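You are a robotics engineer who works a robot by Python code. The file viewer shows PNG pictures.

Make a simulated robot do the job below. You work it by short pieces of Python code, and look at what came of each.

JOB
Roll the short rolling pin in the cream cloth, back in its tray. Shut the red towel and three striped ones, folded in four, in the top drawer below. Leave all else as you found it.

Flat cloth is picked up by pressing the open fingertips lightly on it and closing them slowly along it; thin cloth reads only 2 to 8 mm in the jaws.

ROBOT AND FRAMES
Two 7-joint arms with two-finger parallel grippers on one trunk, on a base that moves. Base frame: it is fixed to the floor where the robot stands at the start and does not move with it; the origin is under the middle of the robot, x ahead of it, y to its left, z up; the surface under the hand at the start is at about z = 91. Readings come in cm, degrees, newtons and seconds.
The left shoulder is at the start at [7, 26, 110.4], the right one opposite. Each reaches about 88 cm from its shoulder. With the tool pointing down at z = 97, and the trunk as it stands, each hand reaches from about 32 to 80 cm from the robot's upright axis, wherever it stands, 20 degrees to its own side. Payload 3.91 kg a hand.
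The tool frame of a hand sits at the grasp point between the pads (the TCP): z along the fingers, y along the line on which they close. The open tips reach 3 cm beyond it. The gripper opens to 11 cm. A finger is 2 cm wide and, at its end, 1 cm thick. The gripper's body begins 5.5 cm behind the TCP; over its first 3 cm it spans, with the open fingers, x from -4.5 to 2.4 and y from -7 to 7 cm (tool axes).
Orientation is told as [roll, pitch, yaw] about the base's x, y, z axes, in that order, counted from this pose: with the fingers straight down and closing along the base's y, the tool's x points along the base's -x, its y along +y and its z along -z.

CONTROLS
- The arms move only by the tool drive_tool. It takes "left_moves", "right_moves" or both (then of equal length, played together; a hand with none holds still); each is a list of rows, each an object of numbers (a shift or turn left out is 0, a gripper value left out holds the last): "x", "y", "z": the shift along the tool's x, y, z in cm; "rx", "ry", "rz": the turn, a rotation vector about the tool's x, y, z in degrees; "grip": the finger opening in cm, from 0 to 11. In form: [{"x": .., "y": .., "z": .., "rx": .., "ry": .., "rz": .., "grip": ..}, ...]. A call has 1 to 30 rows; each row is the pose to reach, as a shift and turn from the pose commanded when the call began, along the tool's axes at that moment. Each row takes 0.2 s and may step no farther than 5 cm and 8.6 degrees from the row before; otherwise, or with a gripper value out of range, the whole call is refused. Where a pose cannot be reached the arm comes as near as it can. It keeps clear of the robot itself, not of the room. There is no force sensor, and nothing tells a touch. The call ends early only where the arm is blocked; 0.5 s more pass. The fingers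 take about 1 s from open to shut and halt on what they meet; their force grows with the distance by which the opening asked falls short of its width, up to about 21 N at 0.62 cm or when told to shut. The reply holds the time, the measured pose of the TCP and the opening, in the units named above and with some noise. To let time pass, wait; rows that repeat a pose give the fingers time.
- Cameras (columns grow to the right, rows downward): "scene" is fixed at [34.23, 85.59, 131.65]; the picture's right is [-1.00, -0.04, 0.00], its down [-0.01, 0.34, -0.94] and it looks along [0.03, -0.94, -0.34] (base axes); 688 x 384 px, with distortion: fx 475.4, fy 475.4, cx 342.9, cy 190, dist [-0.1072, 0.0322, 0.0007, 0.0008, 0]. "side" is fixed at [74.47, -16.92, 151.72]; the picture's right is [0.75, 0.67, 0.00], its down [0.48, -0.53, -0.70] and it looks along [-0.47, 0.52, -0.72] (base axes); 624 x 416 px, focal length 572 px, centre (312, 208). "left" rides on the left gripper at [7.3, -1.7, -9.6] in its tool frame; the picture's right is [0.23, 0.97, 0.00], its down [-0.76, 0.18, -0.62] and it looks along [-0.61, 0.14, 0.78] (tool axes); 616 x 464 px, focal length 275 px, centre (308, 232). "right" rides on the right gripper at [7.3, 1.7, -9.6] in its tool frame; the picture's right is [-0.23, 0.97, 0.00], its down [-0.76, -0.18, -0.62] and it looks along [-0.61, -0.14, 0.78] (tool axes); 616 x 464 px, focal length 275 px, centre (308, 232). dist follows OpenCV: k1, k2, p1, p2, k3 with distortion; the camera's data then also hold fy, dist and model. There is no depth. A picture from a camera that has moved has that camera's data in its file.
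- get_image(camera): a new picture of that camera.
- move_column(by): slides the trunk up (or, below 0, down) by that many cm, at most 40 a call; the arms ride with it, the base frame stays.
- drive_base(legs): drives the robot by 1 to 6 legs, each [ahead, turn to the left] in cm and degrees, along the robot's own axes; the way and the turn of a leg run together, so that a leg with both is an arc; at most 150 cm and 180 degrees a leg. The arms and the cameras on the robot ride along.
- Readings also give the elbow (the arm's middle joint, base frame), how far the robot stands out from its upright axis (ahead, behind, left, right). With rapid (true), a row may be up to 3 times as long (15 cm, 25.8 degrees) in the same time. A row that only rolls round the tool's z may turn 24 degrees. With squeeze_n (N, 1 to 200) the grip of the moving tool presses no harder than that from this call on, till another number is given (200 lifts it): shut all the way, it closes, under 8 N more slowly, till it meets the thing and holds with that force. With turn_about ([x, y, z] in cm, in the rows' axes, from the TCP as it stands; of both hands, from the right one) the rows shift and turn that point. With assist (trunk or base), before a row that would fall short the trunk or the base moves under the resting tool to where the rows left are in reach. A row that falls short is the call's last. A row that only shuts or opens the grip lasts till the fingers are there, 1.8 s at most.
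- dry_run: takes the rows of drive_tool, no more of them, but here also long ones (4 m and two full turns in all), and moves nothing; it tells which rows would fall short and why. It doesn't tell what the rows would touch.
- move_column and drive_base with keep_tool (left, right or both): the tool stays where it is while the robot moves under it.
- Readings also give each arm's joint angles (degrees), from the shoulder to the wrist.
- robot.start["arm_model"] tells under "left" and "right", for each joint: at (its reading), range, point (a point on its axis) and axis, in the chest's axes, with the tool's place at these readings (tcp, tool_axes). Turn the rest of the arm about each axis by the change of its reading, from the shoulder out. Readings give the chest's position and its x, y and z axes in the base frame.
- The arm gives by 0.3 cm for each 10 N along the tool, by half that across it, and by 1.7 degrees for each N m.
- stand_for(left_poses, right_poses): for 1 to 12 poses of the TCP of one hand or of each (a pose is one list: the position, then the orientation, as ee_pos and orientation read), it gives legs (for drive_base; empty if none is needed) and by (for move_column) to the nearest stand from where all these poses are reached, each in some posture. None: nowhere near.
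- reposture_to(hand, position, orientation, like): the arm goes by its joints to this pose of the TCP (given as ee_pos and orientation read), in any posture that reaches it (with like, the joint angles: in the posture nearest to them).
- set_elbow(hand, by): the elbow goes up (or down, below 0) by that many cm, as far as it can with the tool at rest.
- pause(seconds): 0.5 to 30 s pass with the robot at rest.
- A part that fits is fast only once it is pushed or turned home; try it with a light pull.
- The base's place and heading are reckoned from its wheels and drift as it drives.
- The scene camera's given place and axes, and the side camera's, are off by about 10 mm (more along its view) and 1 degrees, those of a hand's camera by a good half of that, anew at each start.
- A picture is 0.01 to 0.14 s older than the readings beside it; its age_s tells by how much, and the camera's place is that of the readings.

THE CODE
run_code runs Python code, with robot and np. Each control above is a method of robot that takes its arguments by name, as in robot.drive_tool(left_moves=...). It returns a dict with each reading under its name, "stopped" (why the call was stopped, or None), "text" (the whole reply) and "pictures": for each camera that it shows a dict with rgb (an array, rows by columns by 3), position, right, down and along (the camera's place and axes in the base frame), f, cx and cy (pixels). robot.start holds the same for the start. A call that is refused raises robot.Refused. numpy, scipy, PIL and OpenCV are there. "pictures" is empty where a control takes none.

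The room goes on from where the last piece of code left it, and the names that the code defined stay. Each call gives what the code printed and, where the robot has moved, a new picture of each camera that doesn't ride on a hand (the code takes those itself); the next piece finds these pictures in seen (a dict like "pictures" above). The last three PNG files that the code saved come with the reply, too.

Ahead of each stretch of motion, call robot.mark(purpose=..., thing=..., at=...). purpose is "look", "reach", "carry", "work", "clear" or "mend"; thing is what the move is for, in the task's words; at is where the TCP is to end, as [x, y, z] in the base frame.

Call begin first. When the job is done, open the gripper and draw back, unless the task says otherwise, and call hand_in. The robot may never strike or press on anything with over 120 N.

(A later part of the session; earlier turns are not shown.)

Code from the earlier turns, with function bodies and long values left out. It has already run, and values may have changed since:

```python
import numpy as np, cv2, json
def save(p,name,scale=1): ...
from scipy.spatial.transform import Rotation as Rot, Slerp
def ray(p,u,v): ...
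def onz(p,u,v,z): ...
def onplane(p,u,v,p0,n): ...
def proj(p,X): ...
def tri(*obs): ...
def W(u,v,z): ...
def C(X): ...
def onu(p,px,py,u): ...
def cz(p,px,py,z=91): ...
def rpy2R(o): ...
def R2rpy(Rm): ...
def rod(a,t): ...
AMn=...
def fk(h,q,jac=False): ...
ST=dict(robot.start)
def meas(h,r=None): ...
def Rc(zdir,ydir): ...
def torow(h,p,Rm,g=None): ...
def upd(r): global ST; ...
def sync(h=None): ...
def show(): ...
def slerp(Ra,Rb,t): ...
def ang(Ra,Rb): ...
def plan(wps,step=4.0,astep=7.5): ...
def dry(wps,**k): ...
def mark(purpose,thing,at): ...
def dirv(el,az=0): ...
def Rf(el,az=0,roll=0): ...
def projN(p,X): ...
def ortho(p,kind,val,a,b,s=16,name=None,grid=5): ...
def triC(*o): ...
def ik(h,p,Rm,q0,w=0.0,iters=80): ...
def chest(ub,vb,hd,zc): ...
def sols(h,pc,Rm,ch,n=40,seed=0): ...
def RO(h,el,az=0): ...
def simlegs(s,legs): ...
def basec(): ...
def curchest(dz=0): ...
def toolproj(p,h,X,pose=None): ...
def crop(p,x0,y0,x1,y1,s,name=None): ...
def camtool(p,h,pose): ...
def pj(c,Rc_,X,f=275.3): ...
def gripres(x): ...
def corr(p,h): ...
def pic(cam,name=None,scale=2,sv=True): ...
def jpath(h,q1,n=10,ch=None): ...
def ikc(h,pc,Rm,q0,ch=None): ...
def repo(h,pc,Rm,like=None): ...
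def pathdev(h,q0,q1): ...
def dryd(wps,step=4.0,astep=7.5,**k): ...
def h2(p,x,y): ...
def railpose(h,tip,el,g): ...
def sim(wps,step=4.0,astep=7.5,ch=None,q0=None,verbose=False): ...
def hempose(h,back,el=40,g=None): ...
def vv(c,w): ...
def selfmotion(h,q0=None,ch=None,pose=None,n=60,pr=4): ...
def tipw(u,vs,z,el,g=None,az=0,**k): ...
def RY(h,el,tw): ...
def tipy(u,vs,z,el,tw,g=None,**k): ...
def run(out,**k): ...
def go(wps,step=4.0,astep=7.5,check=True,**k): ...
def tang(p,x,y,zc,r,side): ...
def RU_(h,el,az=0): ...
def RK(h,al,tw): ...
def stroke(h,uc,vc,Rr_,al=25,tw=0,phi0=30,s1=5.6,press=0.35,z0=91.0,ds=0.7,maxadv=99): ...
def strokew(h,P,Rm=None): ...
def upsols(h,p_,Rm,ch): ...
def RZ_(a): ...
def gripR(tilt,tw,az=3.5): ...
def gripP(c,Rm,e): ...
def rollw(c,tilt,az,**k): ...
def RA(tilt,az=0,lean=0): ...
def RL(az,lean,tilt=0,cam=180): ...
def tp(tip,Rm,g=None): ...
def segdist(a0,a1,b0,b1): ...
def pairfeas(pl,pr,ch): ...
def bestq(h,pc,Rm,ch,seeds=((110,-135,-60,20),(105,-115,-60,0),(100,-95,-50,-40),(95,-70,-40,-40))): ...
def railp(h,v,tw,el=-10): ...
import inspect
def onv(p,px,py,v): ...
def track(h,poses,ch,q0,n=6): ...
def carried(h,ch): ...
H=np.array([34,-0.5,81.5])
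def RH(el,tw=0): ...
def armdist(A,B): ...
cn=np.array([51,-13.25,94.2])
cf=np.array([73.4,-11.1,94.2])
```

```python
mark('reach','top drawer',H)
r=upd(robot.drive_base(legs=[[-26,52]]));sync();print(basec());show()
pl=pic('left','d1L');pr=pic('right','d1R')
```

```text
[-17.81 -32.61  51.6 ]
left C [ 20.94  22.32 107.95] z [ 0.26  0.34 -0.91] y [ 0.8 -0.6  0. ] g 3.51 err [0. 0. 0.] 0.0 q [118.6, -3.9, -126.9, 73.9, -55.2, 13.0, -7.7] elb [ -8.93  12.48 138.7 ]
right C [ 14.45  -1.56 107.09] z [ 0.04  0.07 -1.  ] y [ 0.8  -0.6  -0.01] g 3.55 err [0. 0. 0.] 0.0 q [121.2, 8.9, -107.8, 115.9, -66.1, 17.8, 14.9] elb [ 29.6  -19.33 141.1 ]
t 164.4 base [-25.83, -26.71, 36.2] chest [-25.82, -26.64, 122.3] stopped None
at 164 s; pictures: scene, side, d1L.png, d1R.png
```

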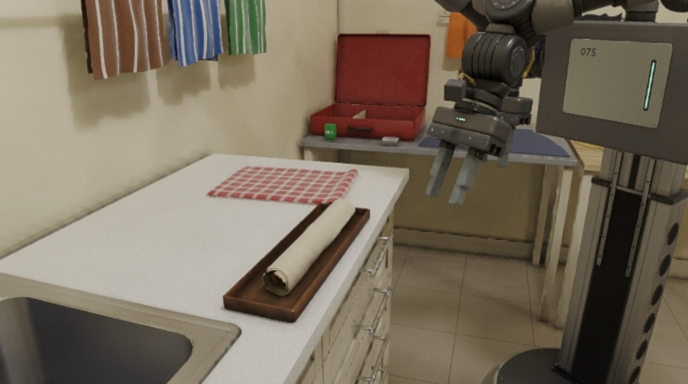

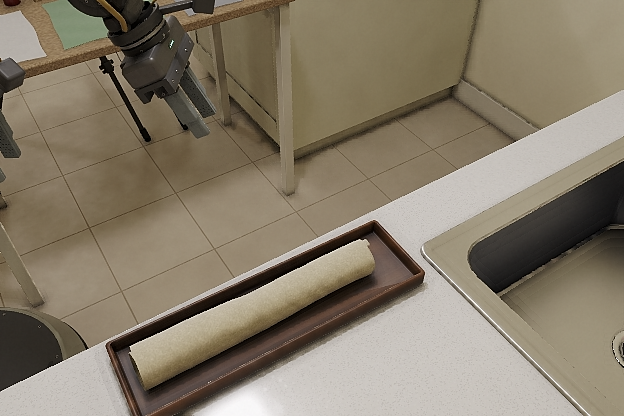

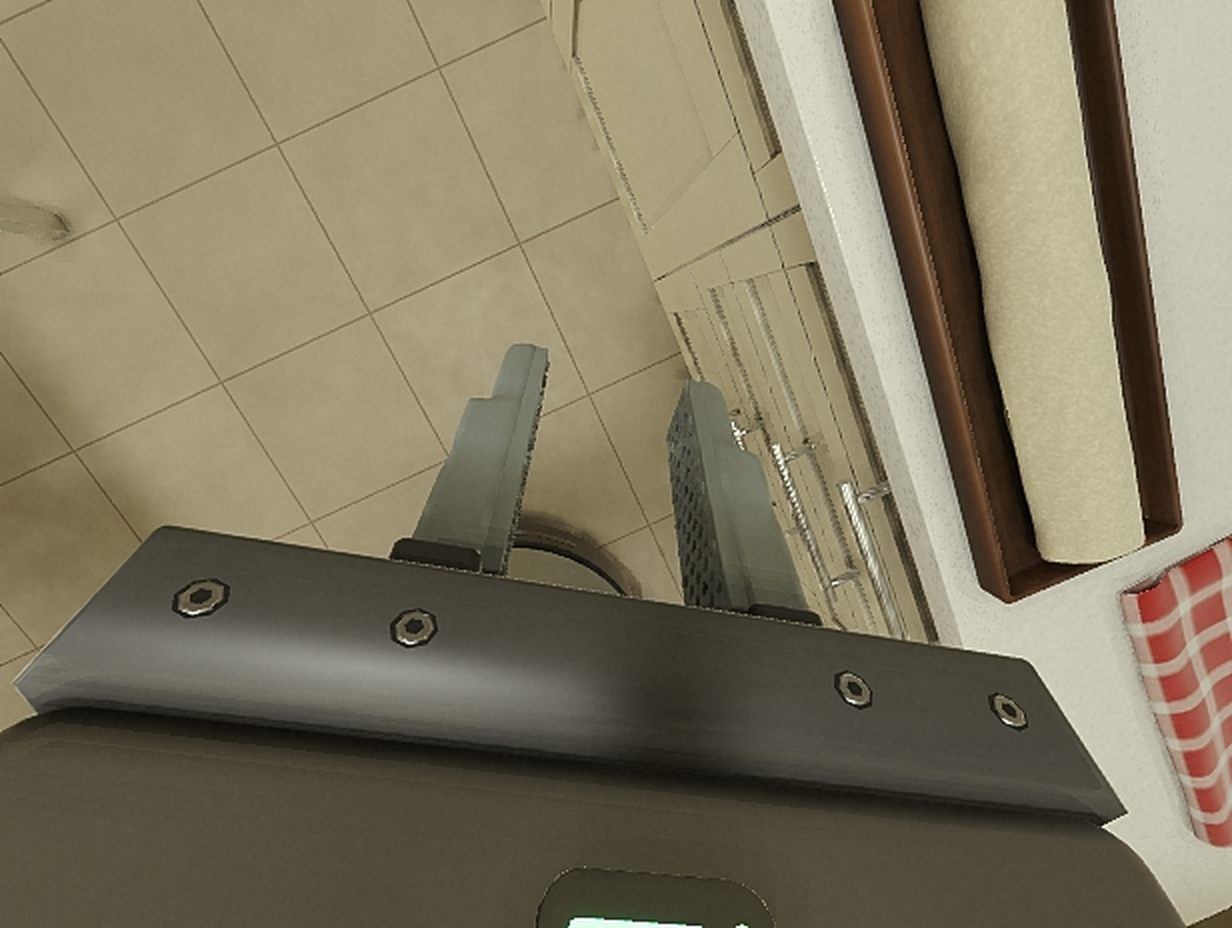

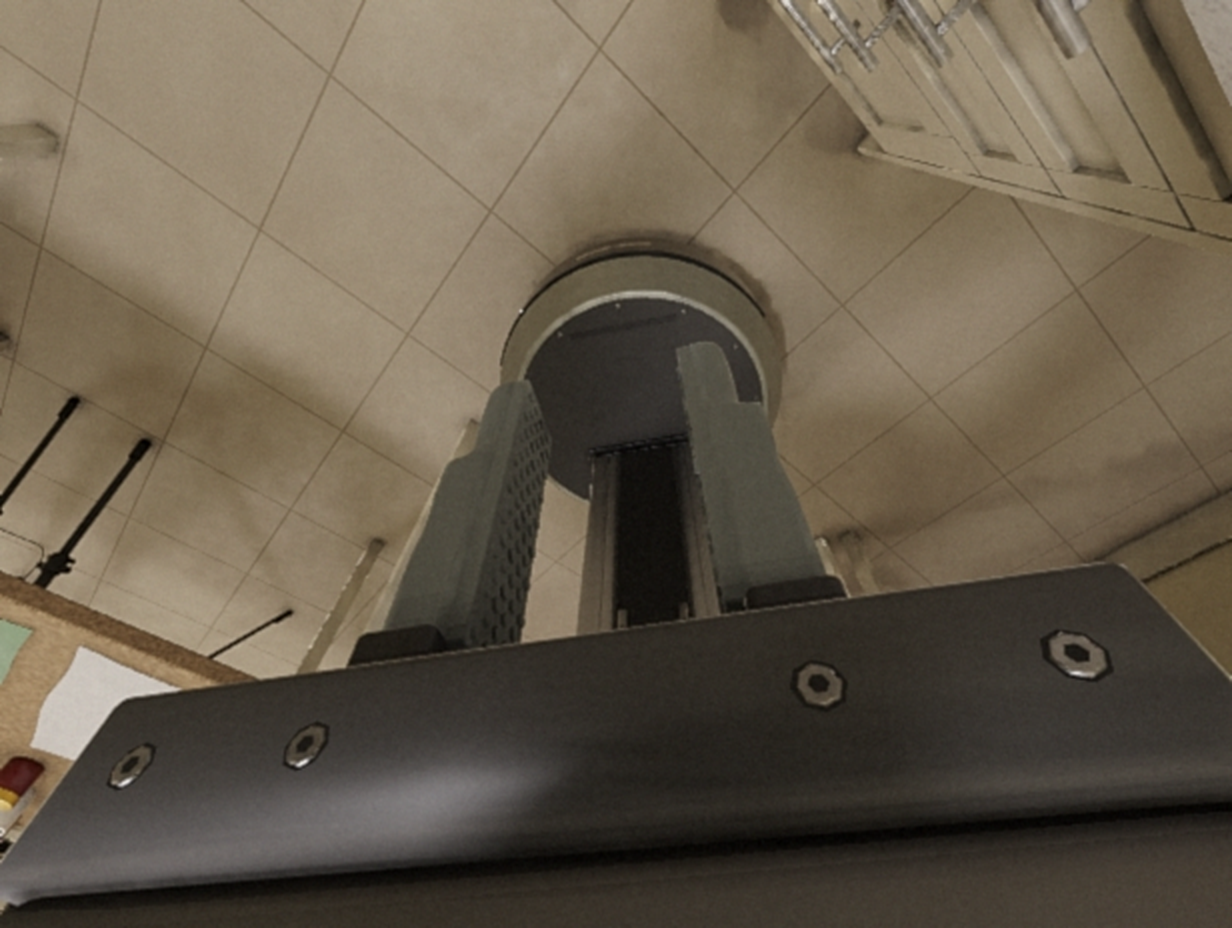

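```python
def rayC(p,x,y):
    o=C(p['position']);a=cz(p,x/2,y/2,o[2]-30);d=a-o;return o,d/np.linalg.norm(d)
for z in (80,82,84): print(z,cz(pl,846/2,485/2,z).round(1),cz(pl,898/2,636/2,z).round(1),cz(pr,1076/2,52/2,z).round(1))
print('counter edge',cz(pl,765/2,5/2).round(1),cz(pl,960/2,640/2).round(1),cz(pr,1180/2,5/2).round(1))
Rp=RH(-32,-8)
w=[{'left':(H+[-13,2,8],Rp,4.0),'right':(np.array([23,-10,109]),None,None)}]
Q=sim(w);print(dryd(w))
out=plan(w);print(len(out['left']))
```

```text
80 [36.4  5.2 80. ] [36.3 -9.8 80. ] [ 35.7 -14.3  80. ]
82 [35.6  6.2 82. ] [35.6 -8.  82. ] [ 34.8 -13.4  82. ]
84 [34.9  7.3 84. ] [34.8 -6.3 84. ] [ 33.9 -12.5  84. ]
counter edge [36.  34.5 91. ] [35.8 -2.3 91. ] [ 33.7 -10.7  91. ]
left rows 9 ikerr 0.0 margin 23 min z elbow 113 w5 103 w6 99 max u w5 12 w6 15 end q [  77.   15. -115.  104.   -2.  -32.    2.] elb [-17.  22. 113.]
right rows 9 ikerr 0.0 margin 16 min z elbow 141 w5 133 w6 126 max u w5 21 w6 22 end q [ 126.   27. -111.  128.  -68.   18.    8.] elb [ 36. -30. 142.]
(9, 'every row is in reach')
9
at 164 s; pictures: scene, side
```

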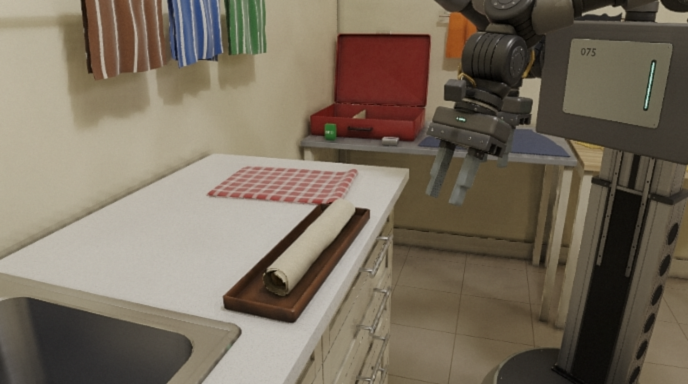

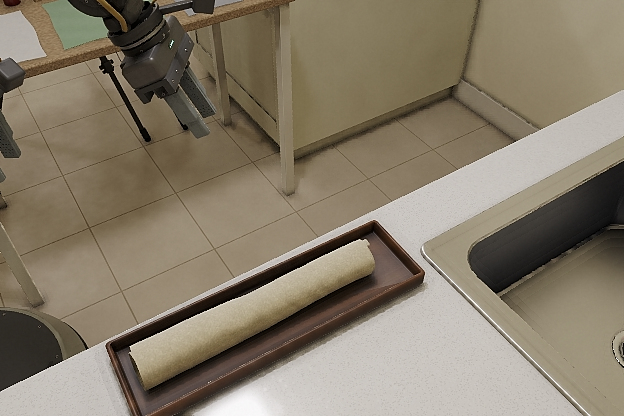

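```python
w=[{'left':(np.array([22,-1,89.5]),Rp,4.0),'right':(np.array([24,-12,109]),None,None)}]
go(w);show()
pl2=pic('left','d2L')
```

```text
left C [22.02 -1.01 89.51] z [ 0.84 -0.14 -0.52] y [ 0.53 -0.    0.85] g 3.92 err [ 0.02 -0.01  0.01] 0.4 q [77.2, 11.2, -115.1, 103.7, -1.7, -35.2, 3.2] elb [-14.87  20.49 112.7 ]
right C [ 23.93 -12.07 109.02] z [ 0.04  0.07 -1.  ] y [ 0.8  -0.6  -0.01] g 3.55 err [-0.07 -0.07  0.02] 0.0 q [126.6, 30.8, -110.6, 131.4, -69.0, 18.1, 7.3] elb [ 37.39 -31.81 141.7 ]
t 166.6 base [-25.83, -26.7, 36.2] chest [-25.87, -26.68, 122.31] stopped None
at 167 s; pictures: scene, side, d2L.png
```

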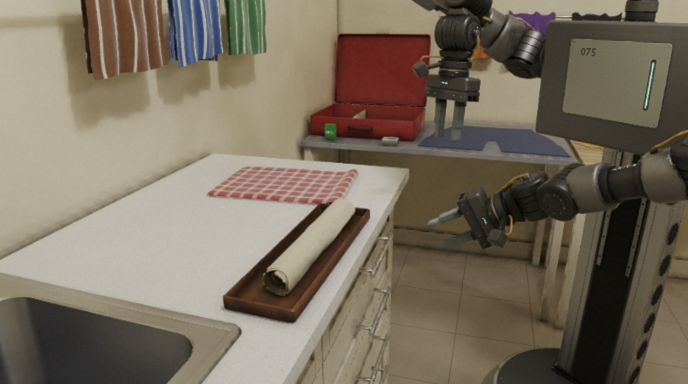

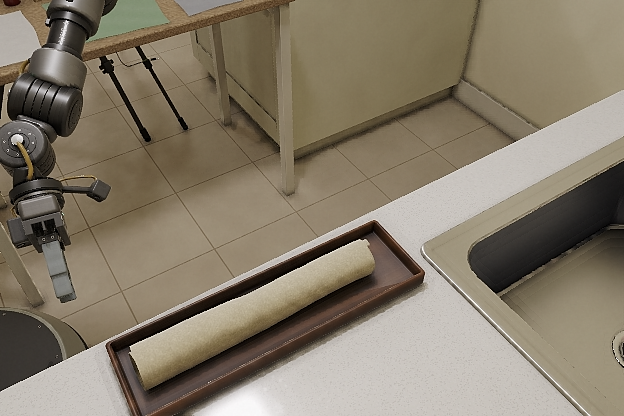

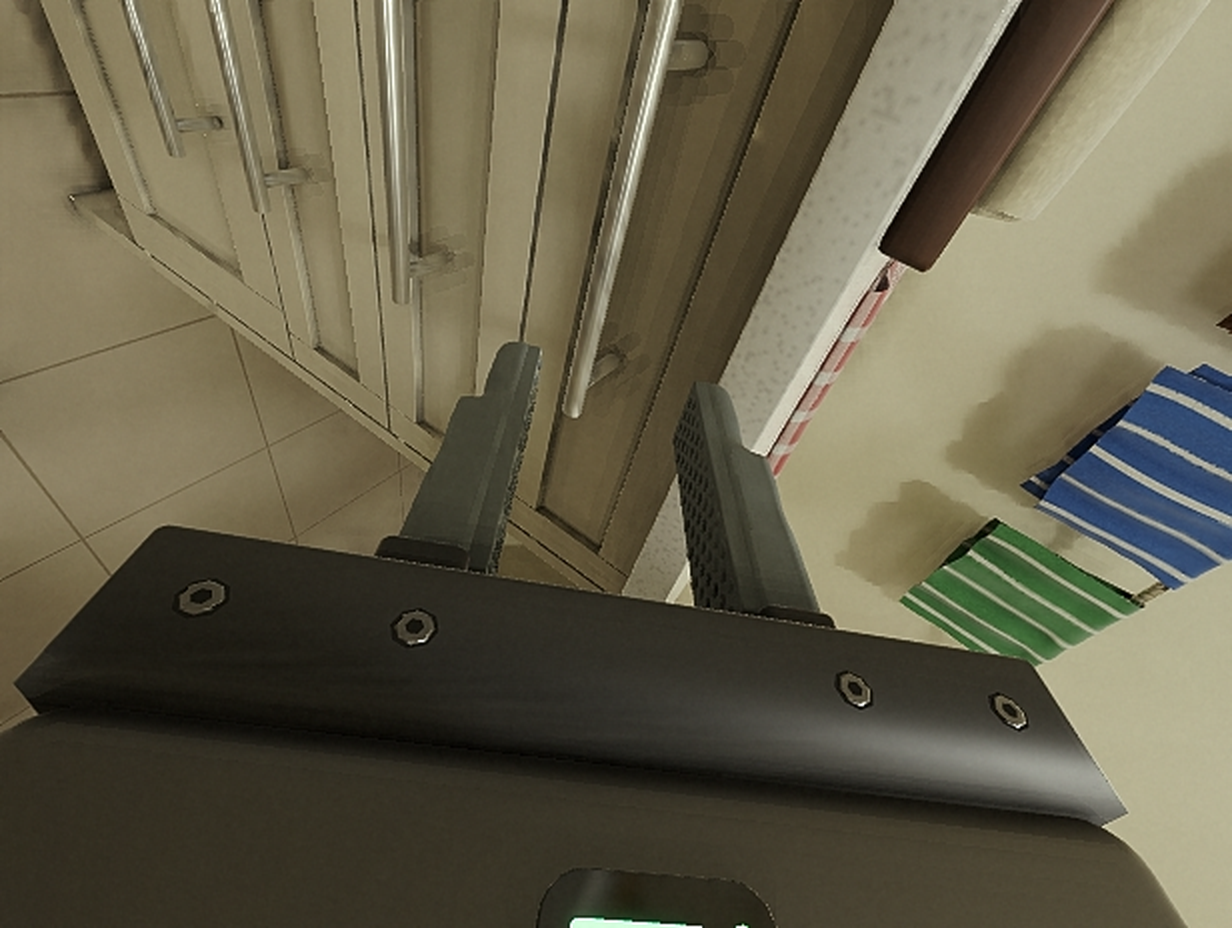

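```python
def plane(p,a,b):
    o,d1=ray2(p,*a);_,d2=ray2(p,*b);n=np.cross(d1,d2);n/=np.linalg.norm(n);return n,n@o
def ray2(p,x,y):
    o=C(p['position']);d=C(p['right']*((x/2-.25-p['cx']+.25)/p['f'])+p['down']*((y/2-p['cy'])/p['f'])+p['along']);return o,d/np.linalg.norm(d)
def line2(P1,P2,vs):
    A=np.array([P1[0],P2[0]]);b=np.array([P1[1],P2[1]])
    return [np.insert(np.linalg.solve(A[:,[0,2]],b-A[:,1]*v),1,v).round(2) for v in vs]
print('bar',line2(plane(pl,(846,487),(897,634)),plane(pl2,(665,3),(573,410)),(6,-3,-13)))
print('edge top',line2(plane(pl,(765,5),(960,640)),plane(pl2,(1008,3),(756,450)),(6,-3,-13)))
print('right end',triC(h2(pl2,572,416),h2(pr,1077,53)))
for u in (35.5,):
    print([onu(pl2,x/2,y/2,u).round(1) for x,y in((572,416),(590,383),(668,55),(401,302))], onu(pl,846/2,484/2,u).round(1))
print('edge bottom',[onu(pl2,x/2,y/2,35.8).round(1) for x,y in((895,3),(728,368),(625,590))])
ortho(pl2,'wall',38.6,(-35,12),(45,95),18,'dw')
ortho(pl,'top',91,(-20,45),(25,60),14,'dt')
```

```text
bar [array([36.2 ,  6.  , 80.38]), array([36.15, -3.  , 80.45]), array([ 36.08, -13.  ,  80.52])]
edge top [array([35.92,  6.  , 90.82]), array([35.79, -3.  , 90.97]), array([ 35.64, -13.  ,  91.13])]
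right end (array([ 35.33, -13.88,  80.9 ]), [0.05, 0.05])
[array([ 35.5, -14. ,  80.9]), array([ 35.5, -11.1,  81.5]), array([35.5,  4.1, 81.4]), array([ 35.5, -13.8,  66.6])] [35.5  6.5 82.4]
edge bottom [array([35.8,  7.3, 88. ]), array([35.8, -6.1, 88.1]), array([ 35.8, -26.2,  88.1])]
at 167 s; pictures: dw.png, dt.png
```

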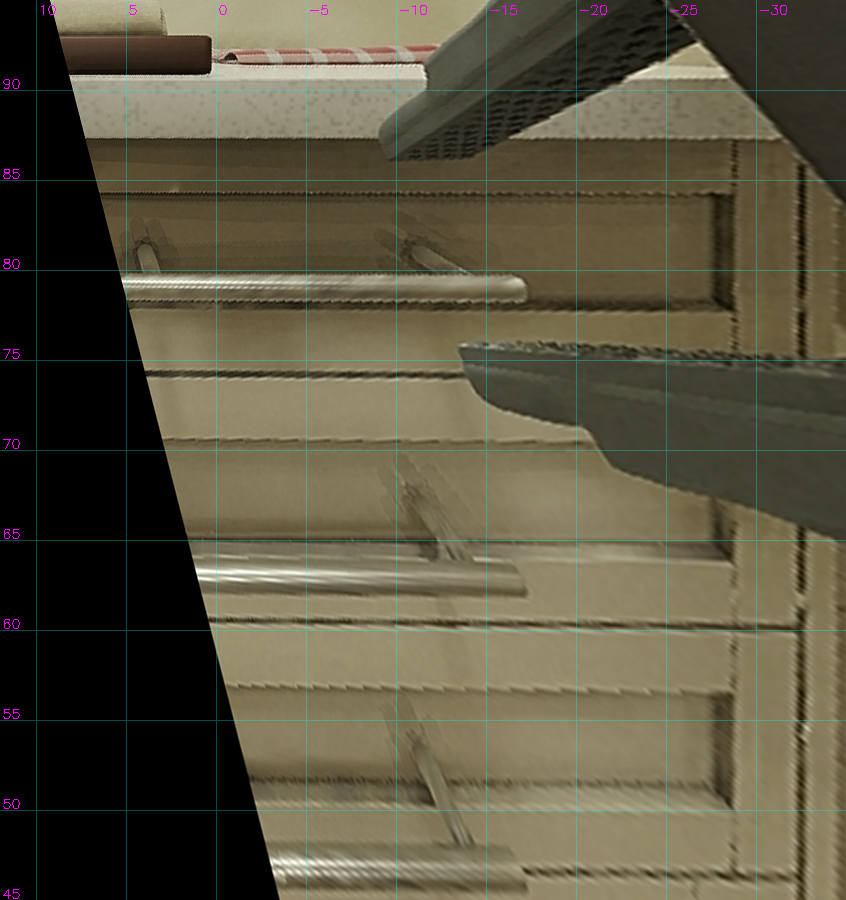

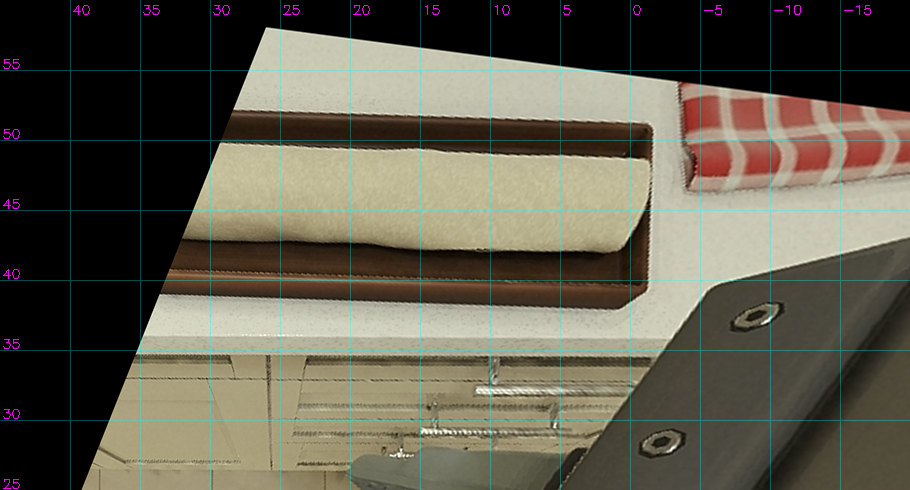

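```python
H=np.array([35.8,-3.4,80.75]);Rp=RH(-32,-8);dz_=C(Rp[:,2])
G0=H-1.5*dz_
mark('reach','top drawer',G0)
go([{'left':(G0-4*dz_,Rp,3.4)},{'left':(G0,Rp,3.4),'step':2}]);show()
pl3=pic('left','d3L')
print('bar',line2(plane(pl,(846,487),(897,634)),plane(pl2,(665,3),(573,410)),(-3,)))
```

```text
left C [34.5  -3.22 81.61] z [ 0.84 -0.14 -0.52] y [ 0.53 -0.    0.85] g 3.4 err [-0.04 -0.03  0.07] 0.3 q [67.3, -8.6, -114.9, 64.5, -1.1, -18.0, 2.0] elb [ -6.43  10.16 106.8 ]
right C [ 23.99 -12.07 109.  ] z [ 0.05  0.07 -1.  ] y [ 0.8 -0.6 -0. ] g 3.55 err [-0.01 -0.07  0.  ] 0.1 q [126.7, 30.8, -110.6, 131.3, -69.1, 18.3, 7.2] elb [ 37.39 -31.81 141.7 ]
t 168.0 base [-25.85, -26.72, 36.2] chest [-25.85, -26.7, 122.22] stopped None
bar [array([36.15, -3.  , 80.45])]
at 168 s; pictures: scene, side, d3L.png
```

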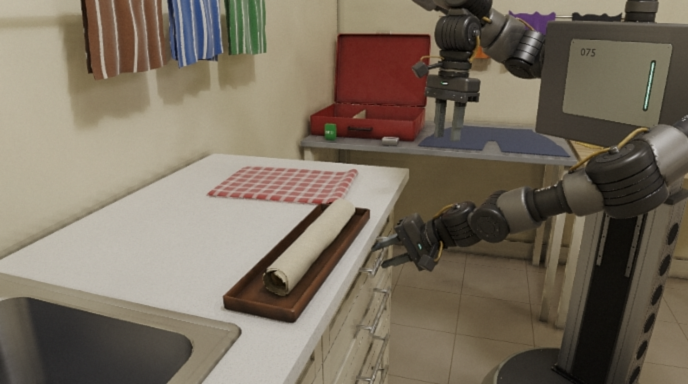

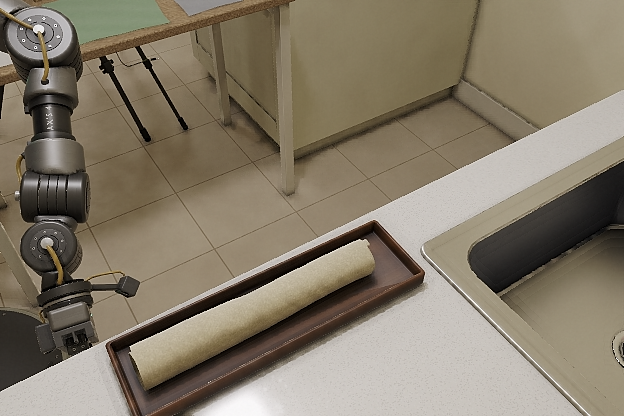

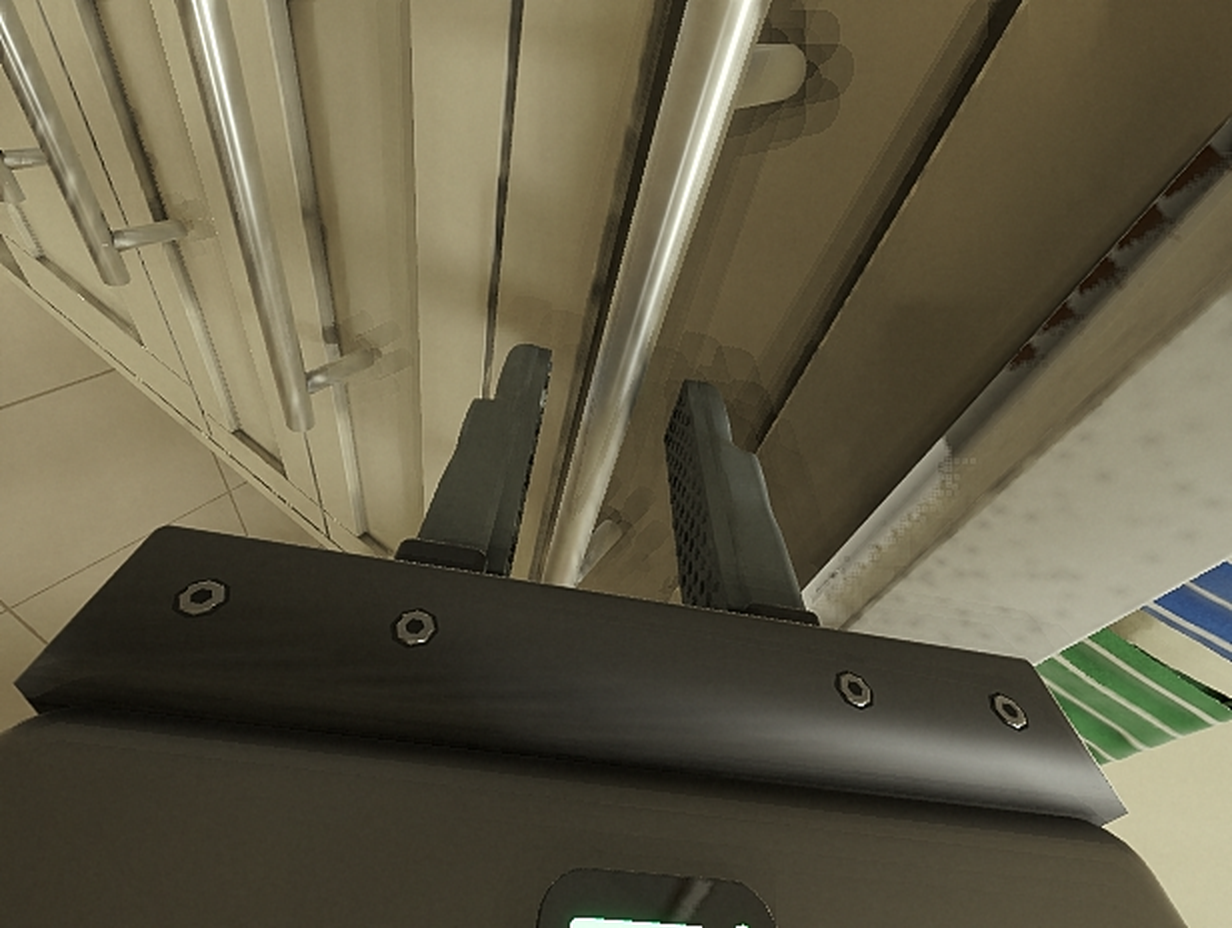

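```python
P3=plane(pl3,(727,3),(564,580))
b1=line2(plane(pl,(846,487),(897,634)),P3,(-3.4,))[0];print(b1)
p,Rm=meas('left');print('in tool',Rm.T@(W(*b1)-p))
for nm,pp,a,b in (('l3',pl3,(686,3),(768,3)),('l3b',pl3,(623,250),(681,250))):
    n1,_=plane(pp,(686,3),(549,580));n2,_=plane(pp,(768,3),(580,580));an=np.arccos(abs(n1@n2));print('dist for 1.2',0.6/np.sin(an/2),'model',np.linalg.norm((b1-C(pp['position']))[[0,2]]));break
PD=np.array([-1,0.015,0])
w=[{'left':(G0+31*PD,Rp,None),'step':3}];sim(w);print(dryd(w))
```

```text
[36.12 -3.4  80.5 ]
in tool [ 0.1  -0.09  1.96]
dist for 1.2 10.960733755910379 model 10.568778625972644
left rows 11 ikerr 0.0 margin 16 min z elbow 104 w5 92 w6 92 max u w5 10 w6 16 end q [  61.   29. -131.  122.   32.  -38.  -35.] elb [-29.  22. 104.]
(11, 'every row is in reach')
at 168 s; pictures: scene, side
```

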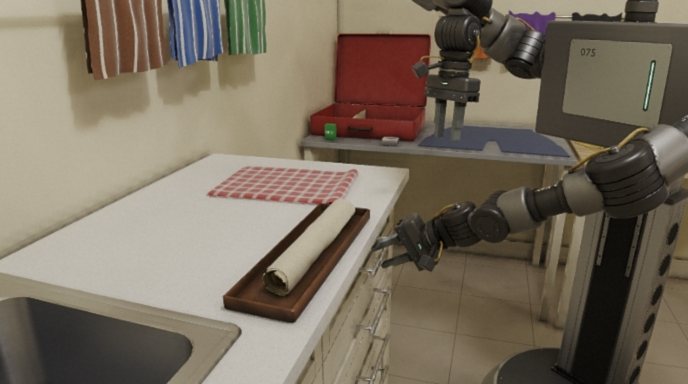

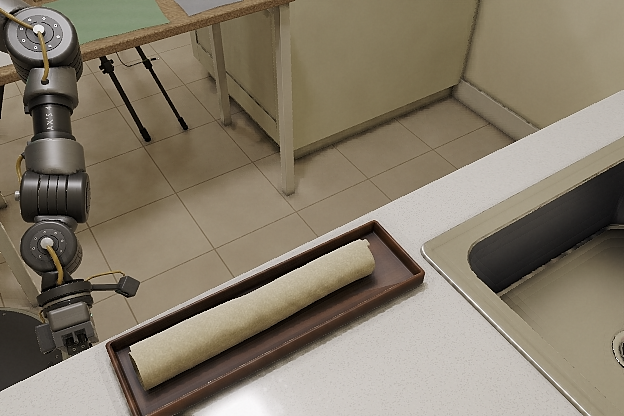

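```python
G0=np.array([36.1,-3.4,80.55])-1.4*dz_
go([{'left':(G0,Rp,2.2),'n':2},{'left':(G0,Rp,0)}]);print(ST['left_gripper_width'])
mark('work','top drawer',G0+31*PD)
if 0.8<ST['left_gripper_width']<1.6:
    go([{'left':(G0+2*PD,Rp,None),'step':1},{'left':(G0+24*PD,Rp,None),'step':2.5}])
show();pr=pic('right','d4R');pl4=pic('left','d4L')
```

```text
1.18
left C [10.84 -3.07 81.27] z [ 0.84 -0.14 -0.52] y [ 0.53 -0.01  0.85] g 1.18 err [-0.08 -0.23 -0.01] 0.3 q [62.8, 21.1, -123.7, 112.3, 20.7, -38.5, -22.9] elb [-23.22  20.67 104.3 ]
right C [ 23.86 -12.04 109.05] z [ 0.05  0.07 -1.  ] y [ 0.8 -0.6 -0. ] g 3.55 err [-0.14 -0.04  0.05] 0.1 q [126.6, 30.7, -110.6, 131.2, -69.0, 18.1, 7.2] elb [ 37.39 -31.81 141.7 ]
t 172.0 base [-25.85, -26.72, 36.2] chest [-25.97, -26.65, 122.34] stopped None
at 172 s; pictures: scene, side, d4R.png, d4L.png
```

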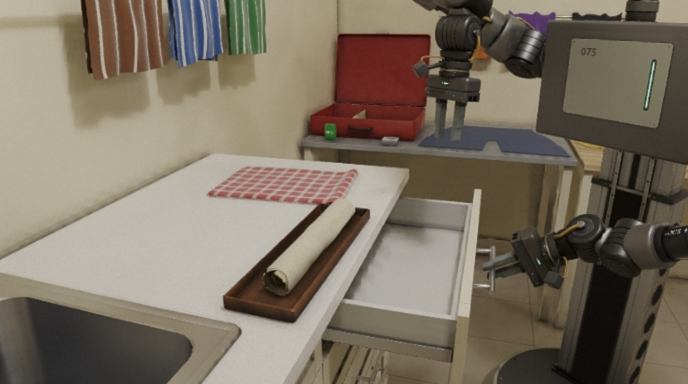

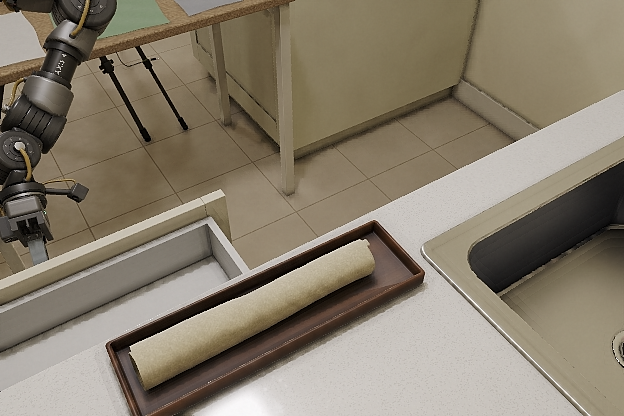

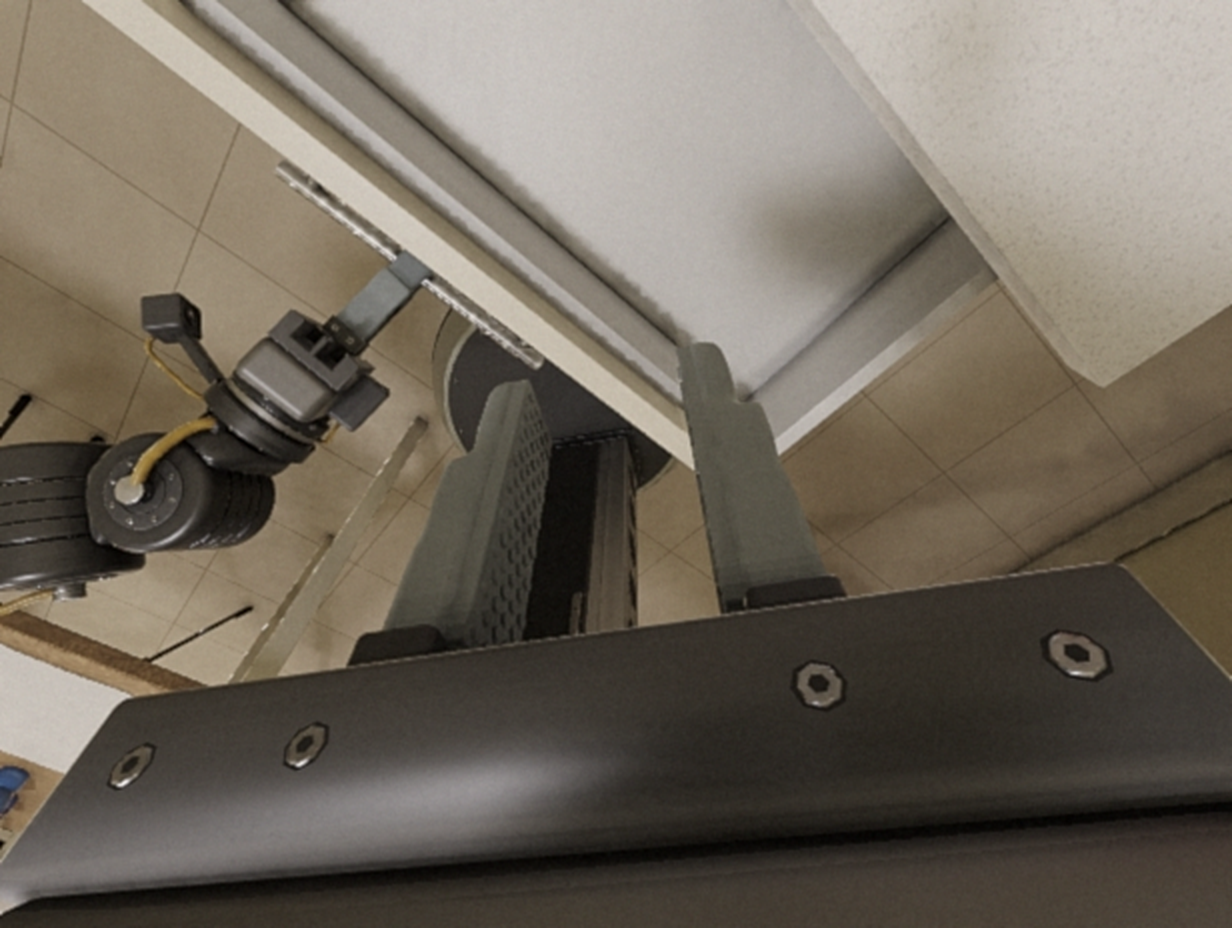

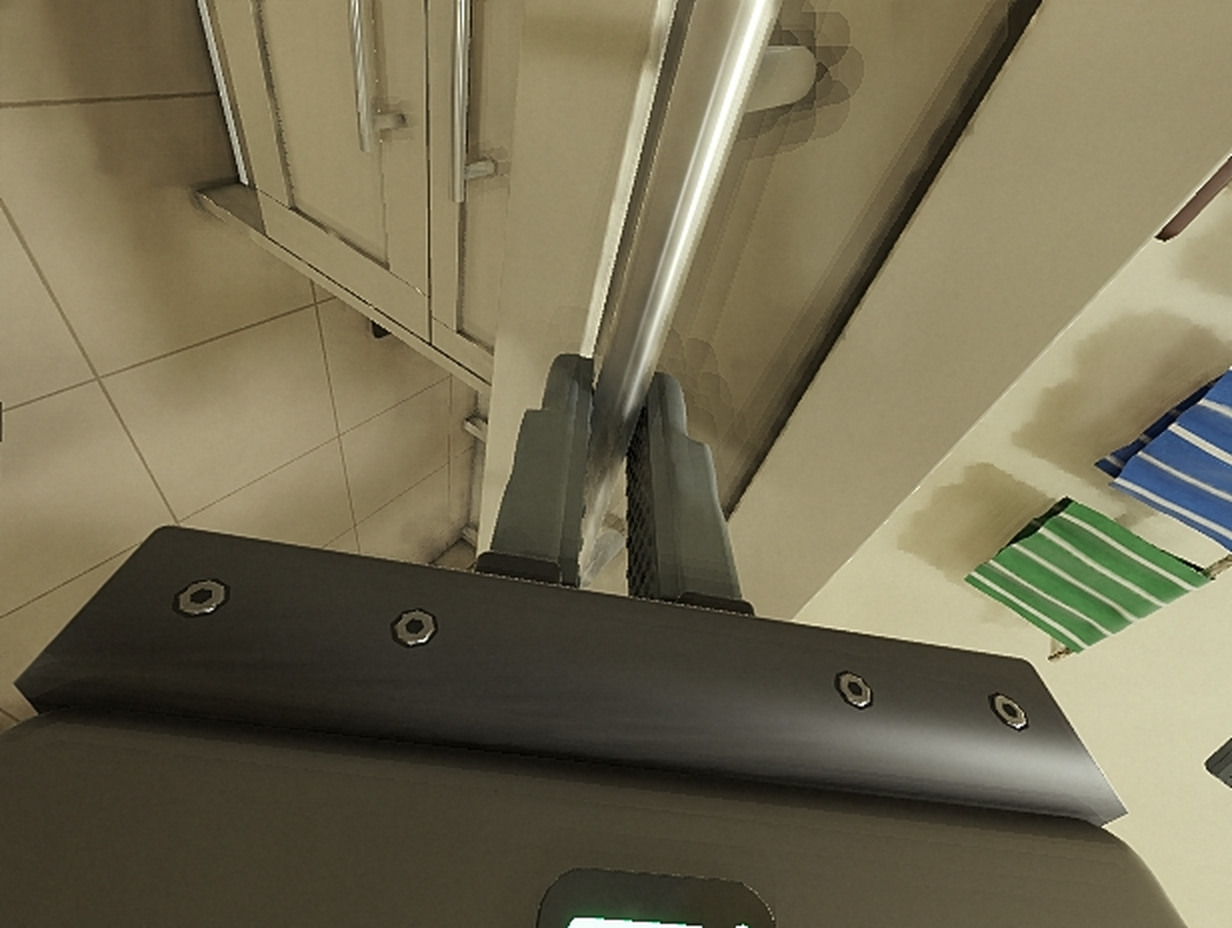

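```python
ps=pic('scene','s5',sv=False);pd=pic('side','d5',sv=False)
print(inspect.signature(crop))
crop(ps,320,170,520,370,5,'c1');crop(pd,0,170,280,400,4,'c2')
for z in (88,): print('panel top',[cz(pr,x/2,y/2,z).round(1) for x,y in((65,5),(692,470),(180,5),(685,410))])
for z in (84,85,86): print(z,'wall top',[cz(pr,x/2,y/2,z).round(1) for x,y in((215,5),(680,385),(775,440),(988,268),(997,278))])
for z in (75,76,77,78): print(z,'floor',[cz(pr,x/2,y/2,z).round(1) for x,y in((290,5),(680,345),(750,398),(945,218))])
print('counter',[cz(pr,x/2,y/2,91).round(1) for x,y in((808,5),(1103,386),(1228,312))])
print('column foot',[cz(pr,x/2,y/2,z).round(1) for z in (18,22) for x,y in((553,443),(628,434))],basec())
```

```text
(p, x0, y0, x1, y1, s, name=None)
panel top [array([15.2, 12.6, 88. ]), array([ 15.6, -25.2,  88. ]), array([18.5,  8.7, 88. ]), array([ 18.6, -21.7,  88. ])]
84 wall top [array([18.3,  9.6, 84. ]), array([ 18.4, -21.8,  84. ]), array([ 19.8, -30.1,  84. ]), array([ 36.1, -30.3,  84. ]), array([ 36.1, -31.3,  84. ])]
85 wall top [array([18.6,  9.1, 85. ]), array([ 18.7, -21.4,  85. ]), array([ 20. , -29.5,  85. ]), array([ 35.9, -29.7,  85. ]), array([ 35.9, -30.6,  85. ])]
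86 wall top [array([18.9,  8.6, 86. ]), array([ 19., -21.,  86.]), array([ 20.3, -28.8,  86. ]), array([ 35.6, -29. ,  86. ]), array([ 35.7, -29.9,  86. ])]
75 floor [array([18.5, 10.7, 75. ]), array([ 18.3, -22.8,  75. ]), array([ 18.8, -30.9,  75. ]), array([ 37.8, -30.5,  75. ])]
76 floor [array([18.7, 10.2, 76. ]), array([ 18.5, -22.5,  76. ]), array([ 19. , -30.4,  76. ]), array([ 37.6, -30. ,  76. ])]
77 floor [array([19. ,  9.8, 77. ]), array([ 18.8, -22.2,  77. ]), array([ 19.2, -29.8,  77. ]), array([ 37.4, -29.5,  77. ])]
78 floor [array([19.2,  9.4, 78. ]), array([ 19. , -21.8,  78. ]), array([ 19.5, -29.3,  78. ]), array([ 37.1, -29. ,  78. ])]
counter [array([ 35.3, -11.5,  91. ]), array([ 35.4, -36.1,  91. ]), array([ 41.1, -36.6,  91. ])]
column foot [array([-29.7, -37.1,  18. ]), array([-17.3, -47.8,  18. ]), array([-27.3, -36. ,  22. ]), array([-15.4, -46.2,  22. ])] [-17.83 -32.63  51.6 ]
at 172 s; pictures: c1.png, c2.png
```

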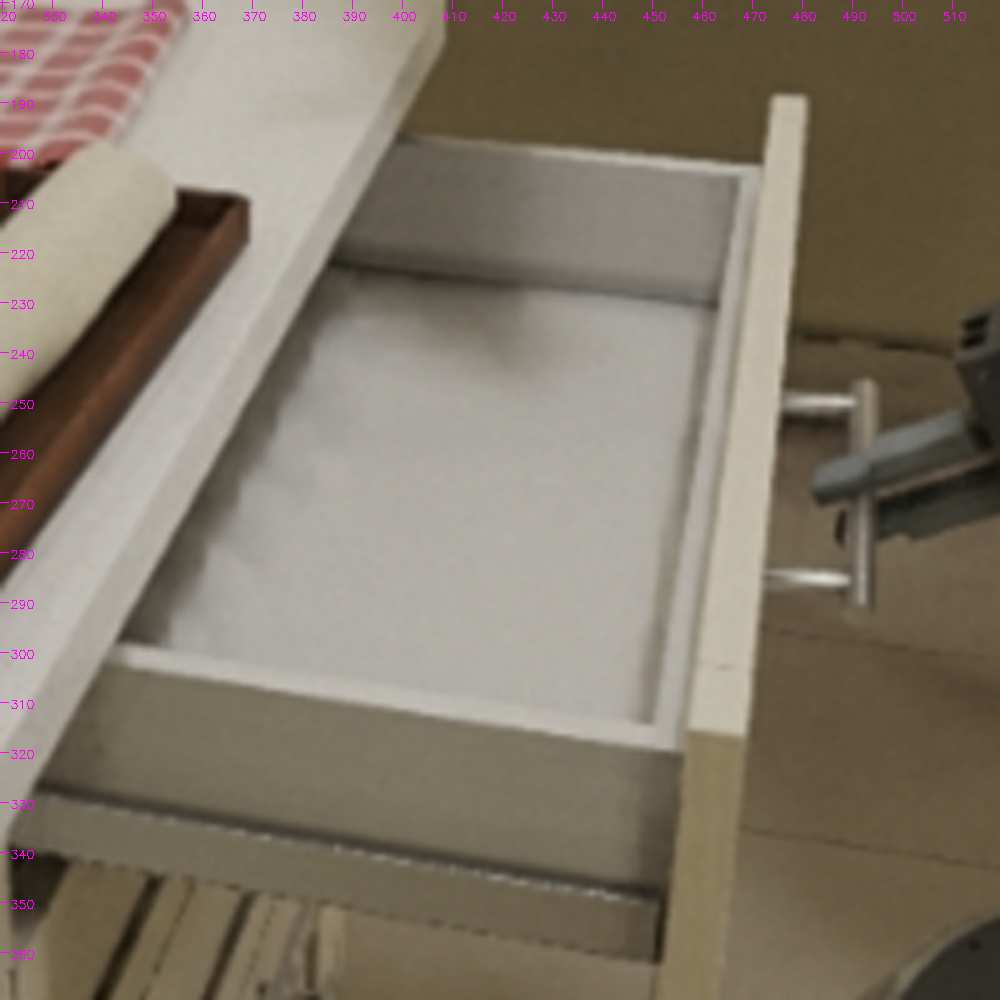

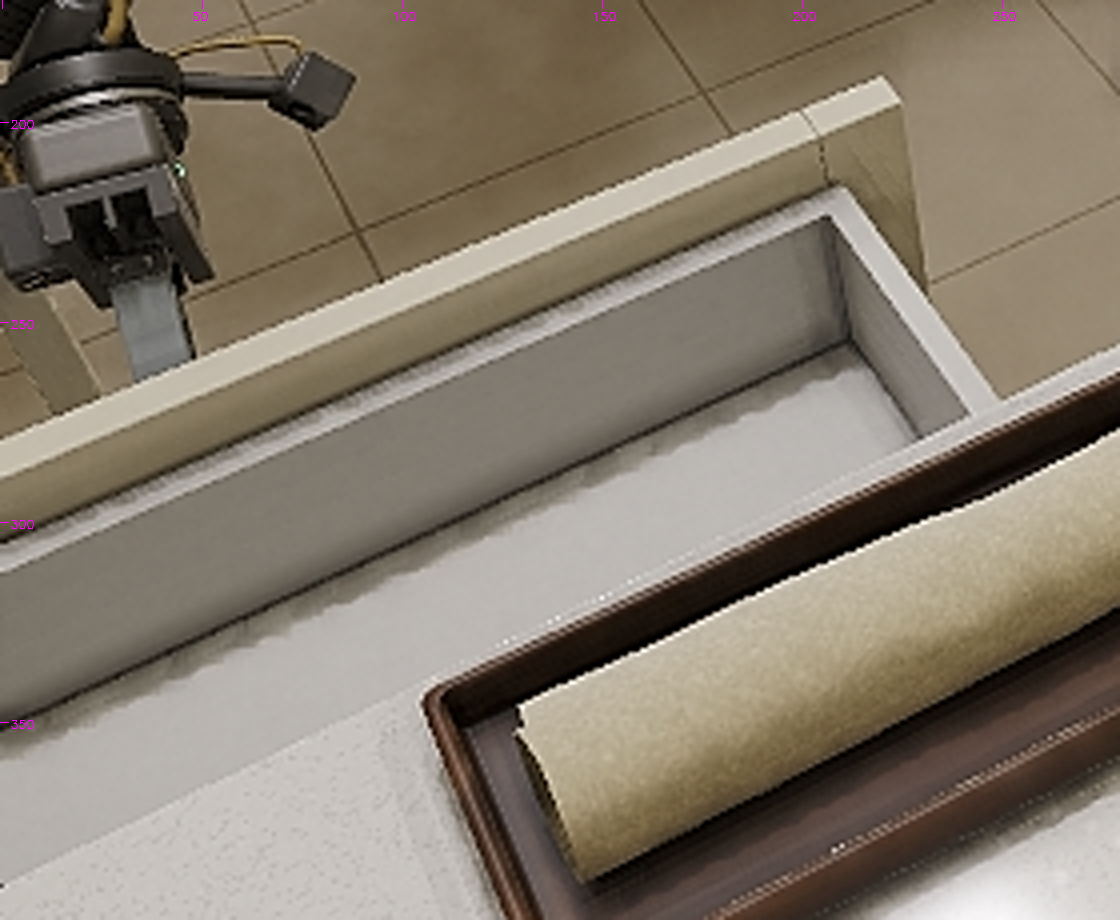

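```python
def vert(p,top,bot,zt):
    T=cz(p,*top,zt);o=C(p['position']);d=cz(p,*bot,zt)-o;t=((T-o)[:2]@d[:2])/(d[:2]@d[:2]);return T.round(1),(o+t*d).round(1)
print('scene panel',cz(ps,457.7,315.7,87.7).round(1),cz(ps,474,188.7,87.7).round(1),'counter',cz(ps,343,276,91).round(1),cz(ps,408.5,169.5,91).round(1))
print('side panel',cz(pd,225.5,195.5,87.7).round(1),cz(pd,220.5,188.5,87.7).round(1),'edge',cz(pd,0,391,91).round(1),cz(pd,279,257,91).round(1))
for zt in (83,84,85):
    print(zt,'scene R',vert(ps,(467.5,204.8),(463.5,230),zt),'L top',cz(ps,450.5,314.5,zt).round(1),cz(ps,456,319.5,zt).round(1),'side L',vert(pd,(207.5,223.5),(212.5,254),zt),cz(pd,209.5,215.5,zt).round(1))
b=basec();hd=np.radians(b[2])
for q_ in ([-28.5,-36.5],[-16.3,-47]):
    d=np.array(q_)-b[:2];print('column corner rel',(d@[np.cos(hd),np.sin(hd)]).round(1),(d@[-np.sin(hd),np.cos(hd)]).round(1))
```

```text
scene panel [12.  25.7 87.7] [ 12.7 -37.   87.7] counter [31.4 24.6 91. ] [ 31.5 -38.6  91. ]
side panel [13.8 27.2 87.7] [11.9 27.3 87.7] edge [31.6 -9.7 91. ] [31.8 26.7 91. ]
83 scene R (array([ 14. , -36.3,  83. ]), array([ 14.5, -36.3,  75.2])) L top [13.4 18.7 83. ] [12.3 19.9 83. ] side L (array([13.5, 23.5, 83. ]), array([13.5, 23.4, 75.3])) [12.1 24.6 83. ]
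84 scene R (array([ 13.9, -33.7,  84. ]), array([ 14.4, -33.7,  76.4])) L top [13.3 20.2 84. ] [12.3 21.4 84. ] side L (array([14.4, 23.2, 84. ]), array([14.4, 23.1, 76.4])) [13.  24.3 84. ]
85 scene R (array([ 13.9, -31.1,  85. ]), array([ 14.3, -31. ,  77.5])) L top [13.3 21.7 85. ] [12.2 22.9 85. ] side L (array([15.4, 23. , 85. ]), array([15.3, 22.8, 77.5])) [13.9 24.  85. ]
column corner rel -9.7 6.0
column corner rel -10.3 -10.1
at 172 s; pictures: none, as the robot has not moved
```

```python
w=[{'left':(G0+33*PD,Rp,None),'step':1.6}];sim(w)
mark('work','top drawer',G0+33*PD)
go(w);show();pl4=pic('left','d5L');pr=pic('right','d5R')
print('panel top',[cz(pr,x/2,y/2,87.7).round(1) for x,y in((65,5),)])
```

```text
left rows 6 ikerr 0.0 margin 19 min z elbow 103 w5 92 w6 91 max u w5 -12 w6 -7 end q [  58.   33. -128.  123.   32.  -37.  -39.] elb [-32.  22. 103.]
left C [ 1.91 -2.98 81.26] z [ 0.84 -0.14 -0.52] y [ 0.53 -0.01  0.85] g 1.18 err [-0.01 -0.27 -0.02] 0.4 q [54.4, 34.1, -123.3, 123.3, 28.5, -36.6, -40.6] elb [-32.96  21.   101.89]
right C [ 23.91 -12.09 109.05] z [ 0.04  0.07 -1.  ] y [ 0.8  -0.6  -0.01] g 3.55 err [-0.09 -0.09  0.05] 0.0 q [126.5, 30.8, -110.7, 131.3, -69.0, 18.1, 7.2] elb [ 37.39 -31.81 141.7 ]
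t 173.6 base [-25.85, -26.72, 36.2] chest [-25.94, -26.73, 122.37] stopped None
panel top [array([15.2, 12.8, 87.7])]
at 174 s; pictures: scene, side, d5L.png, d5R.png
```

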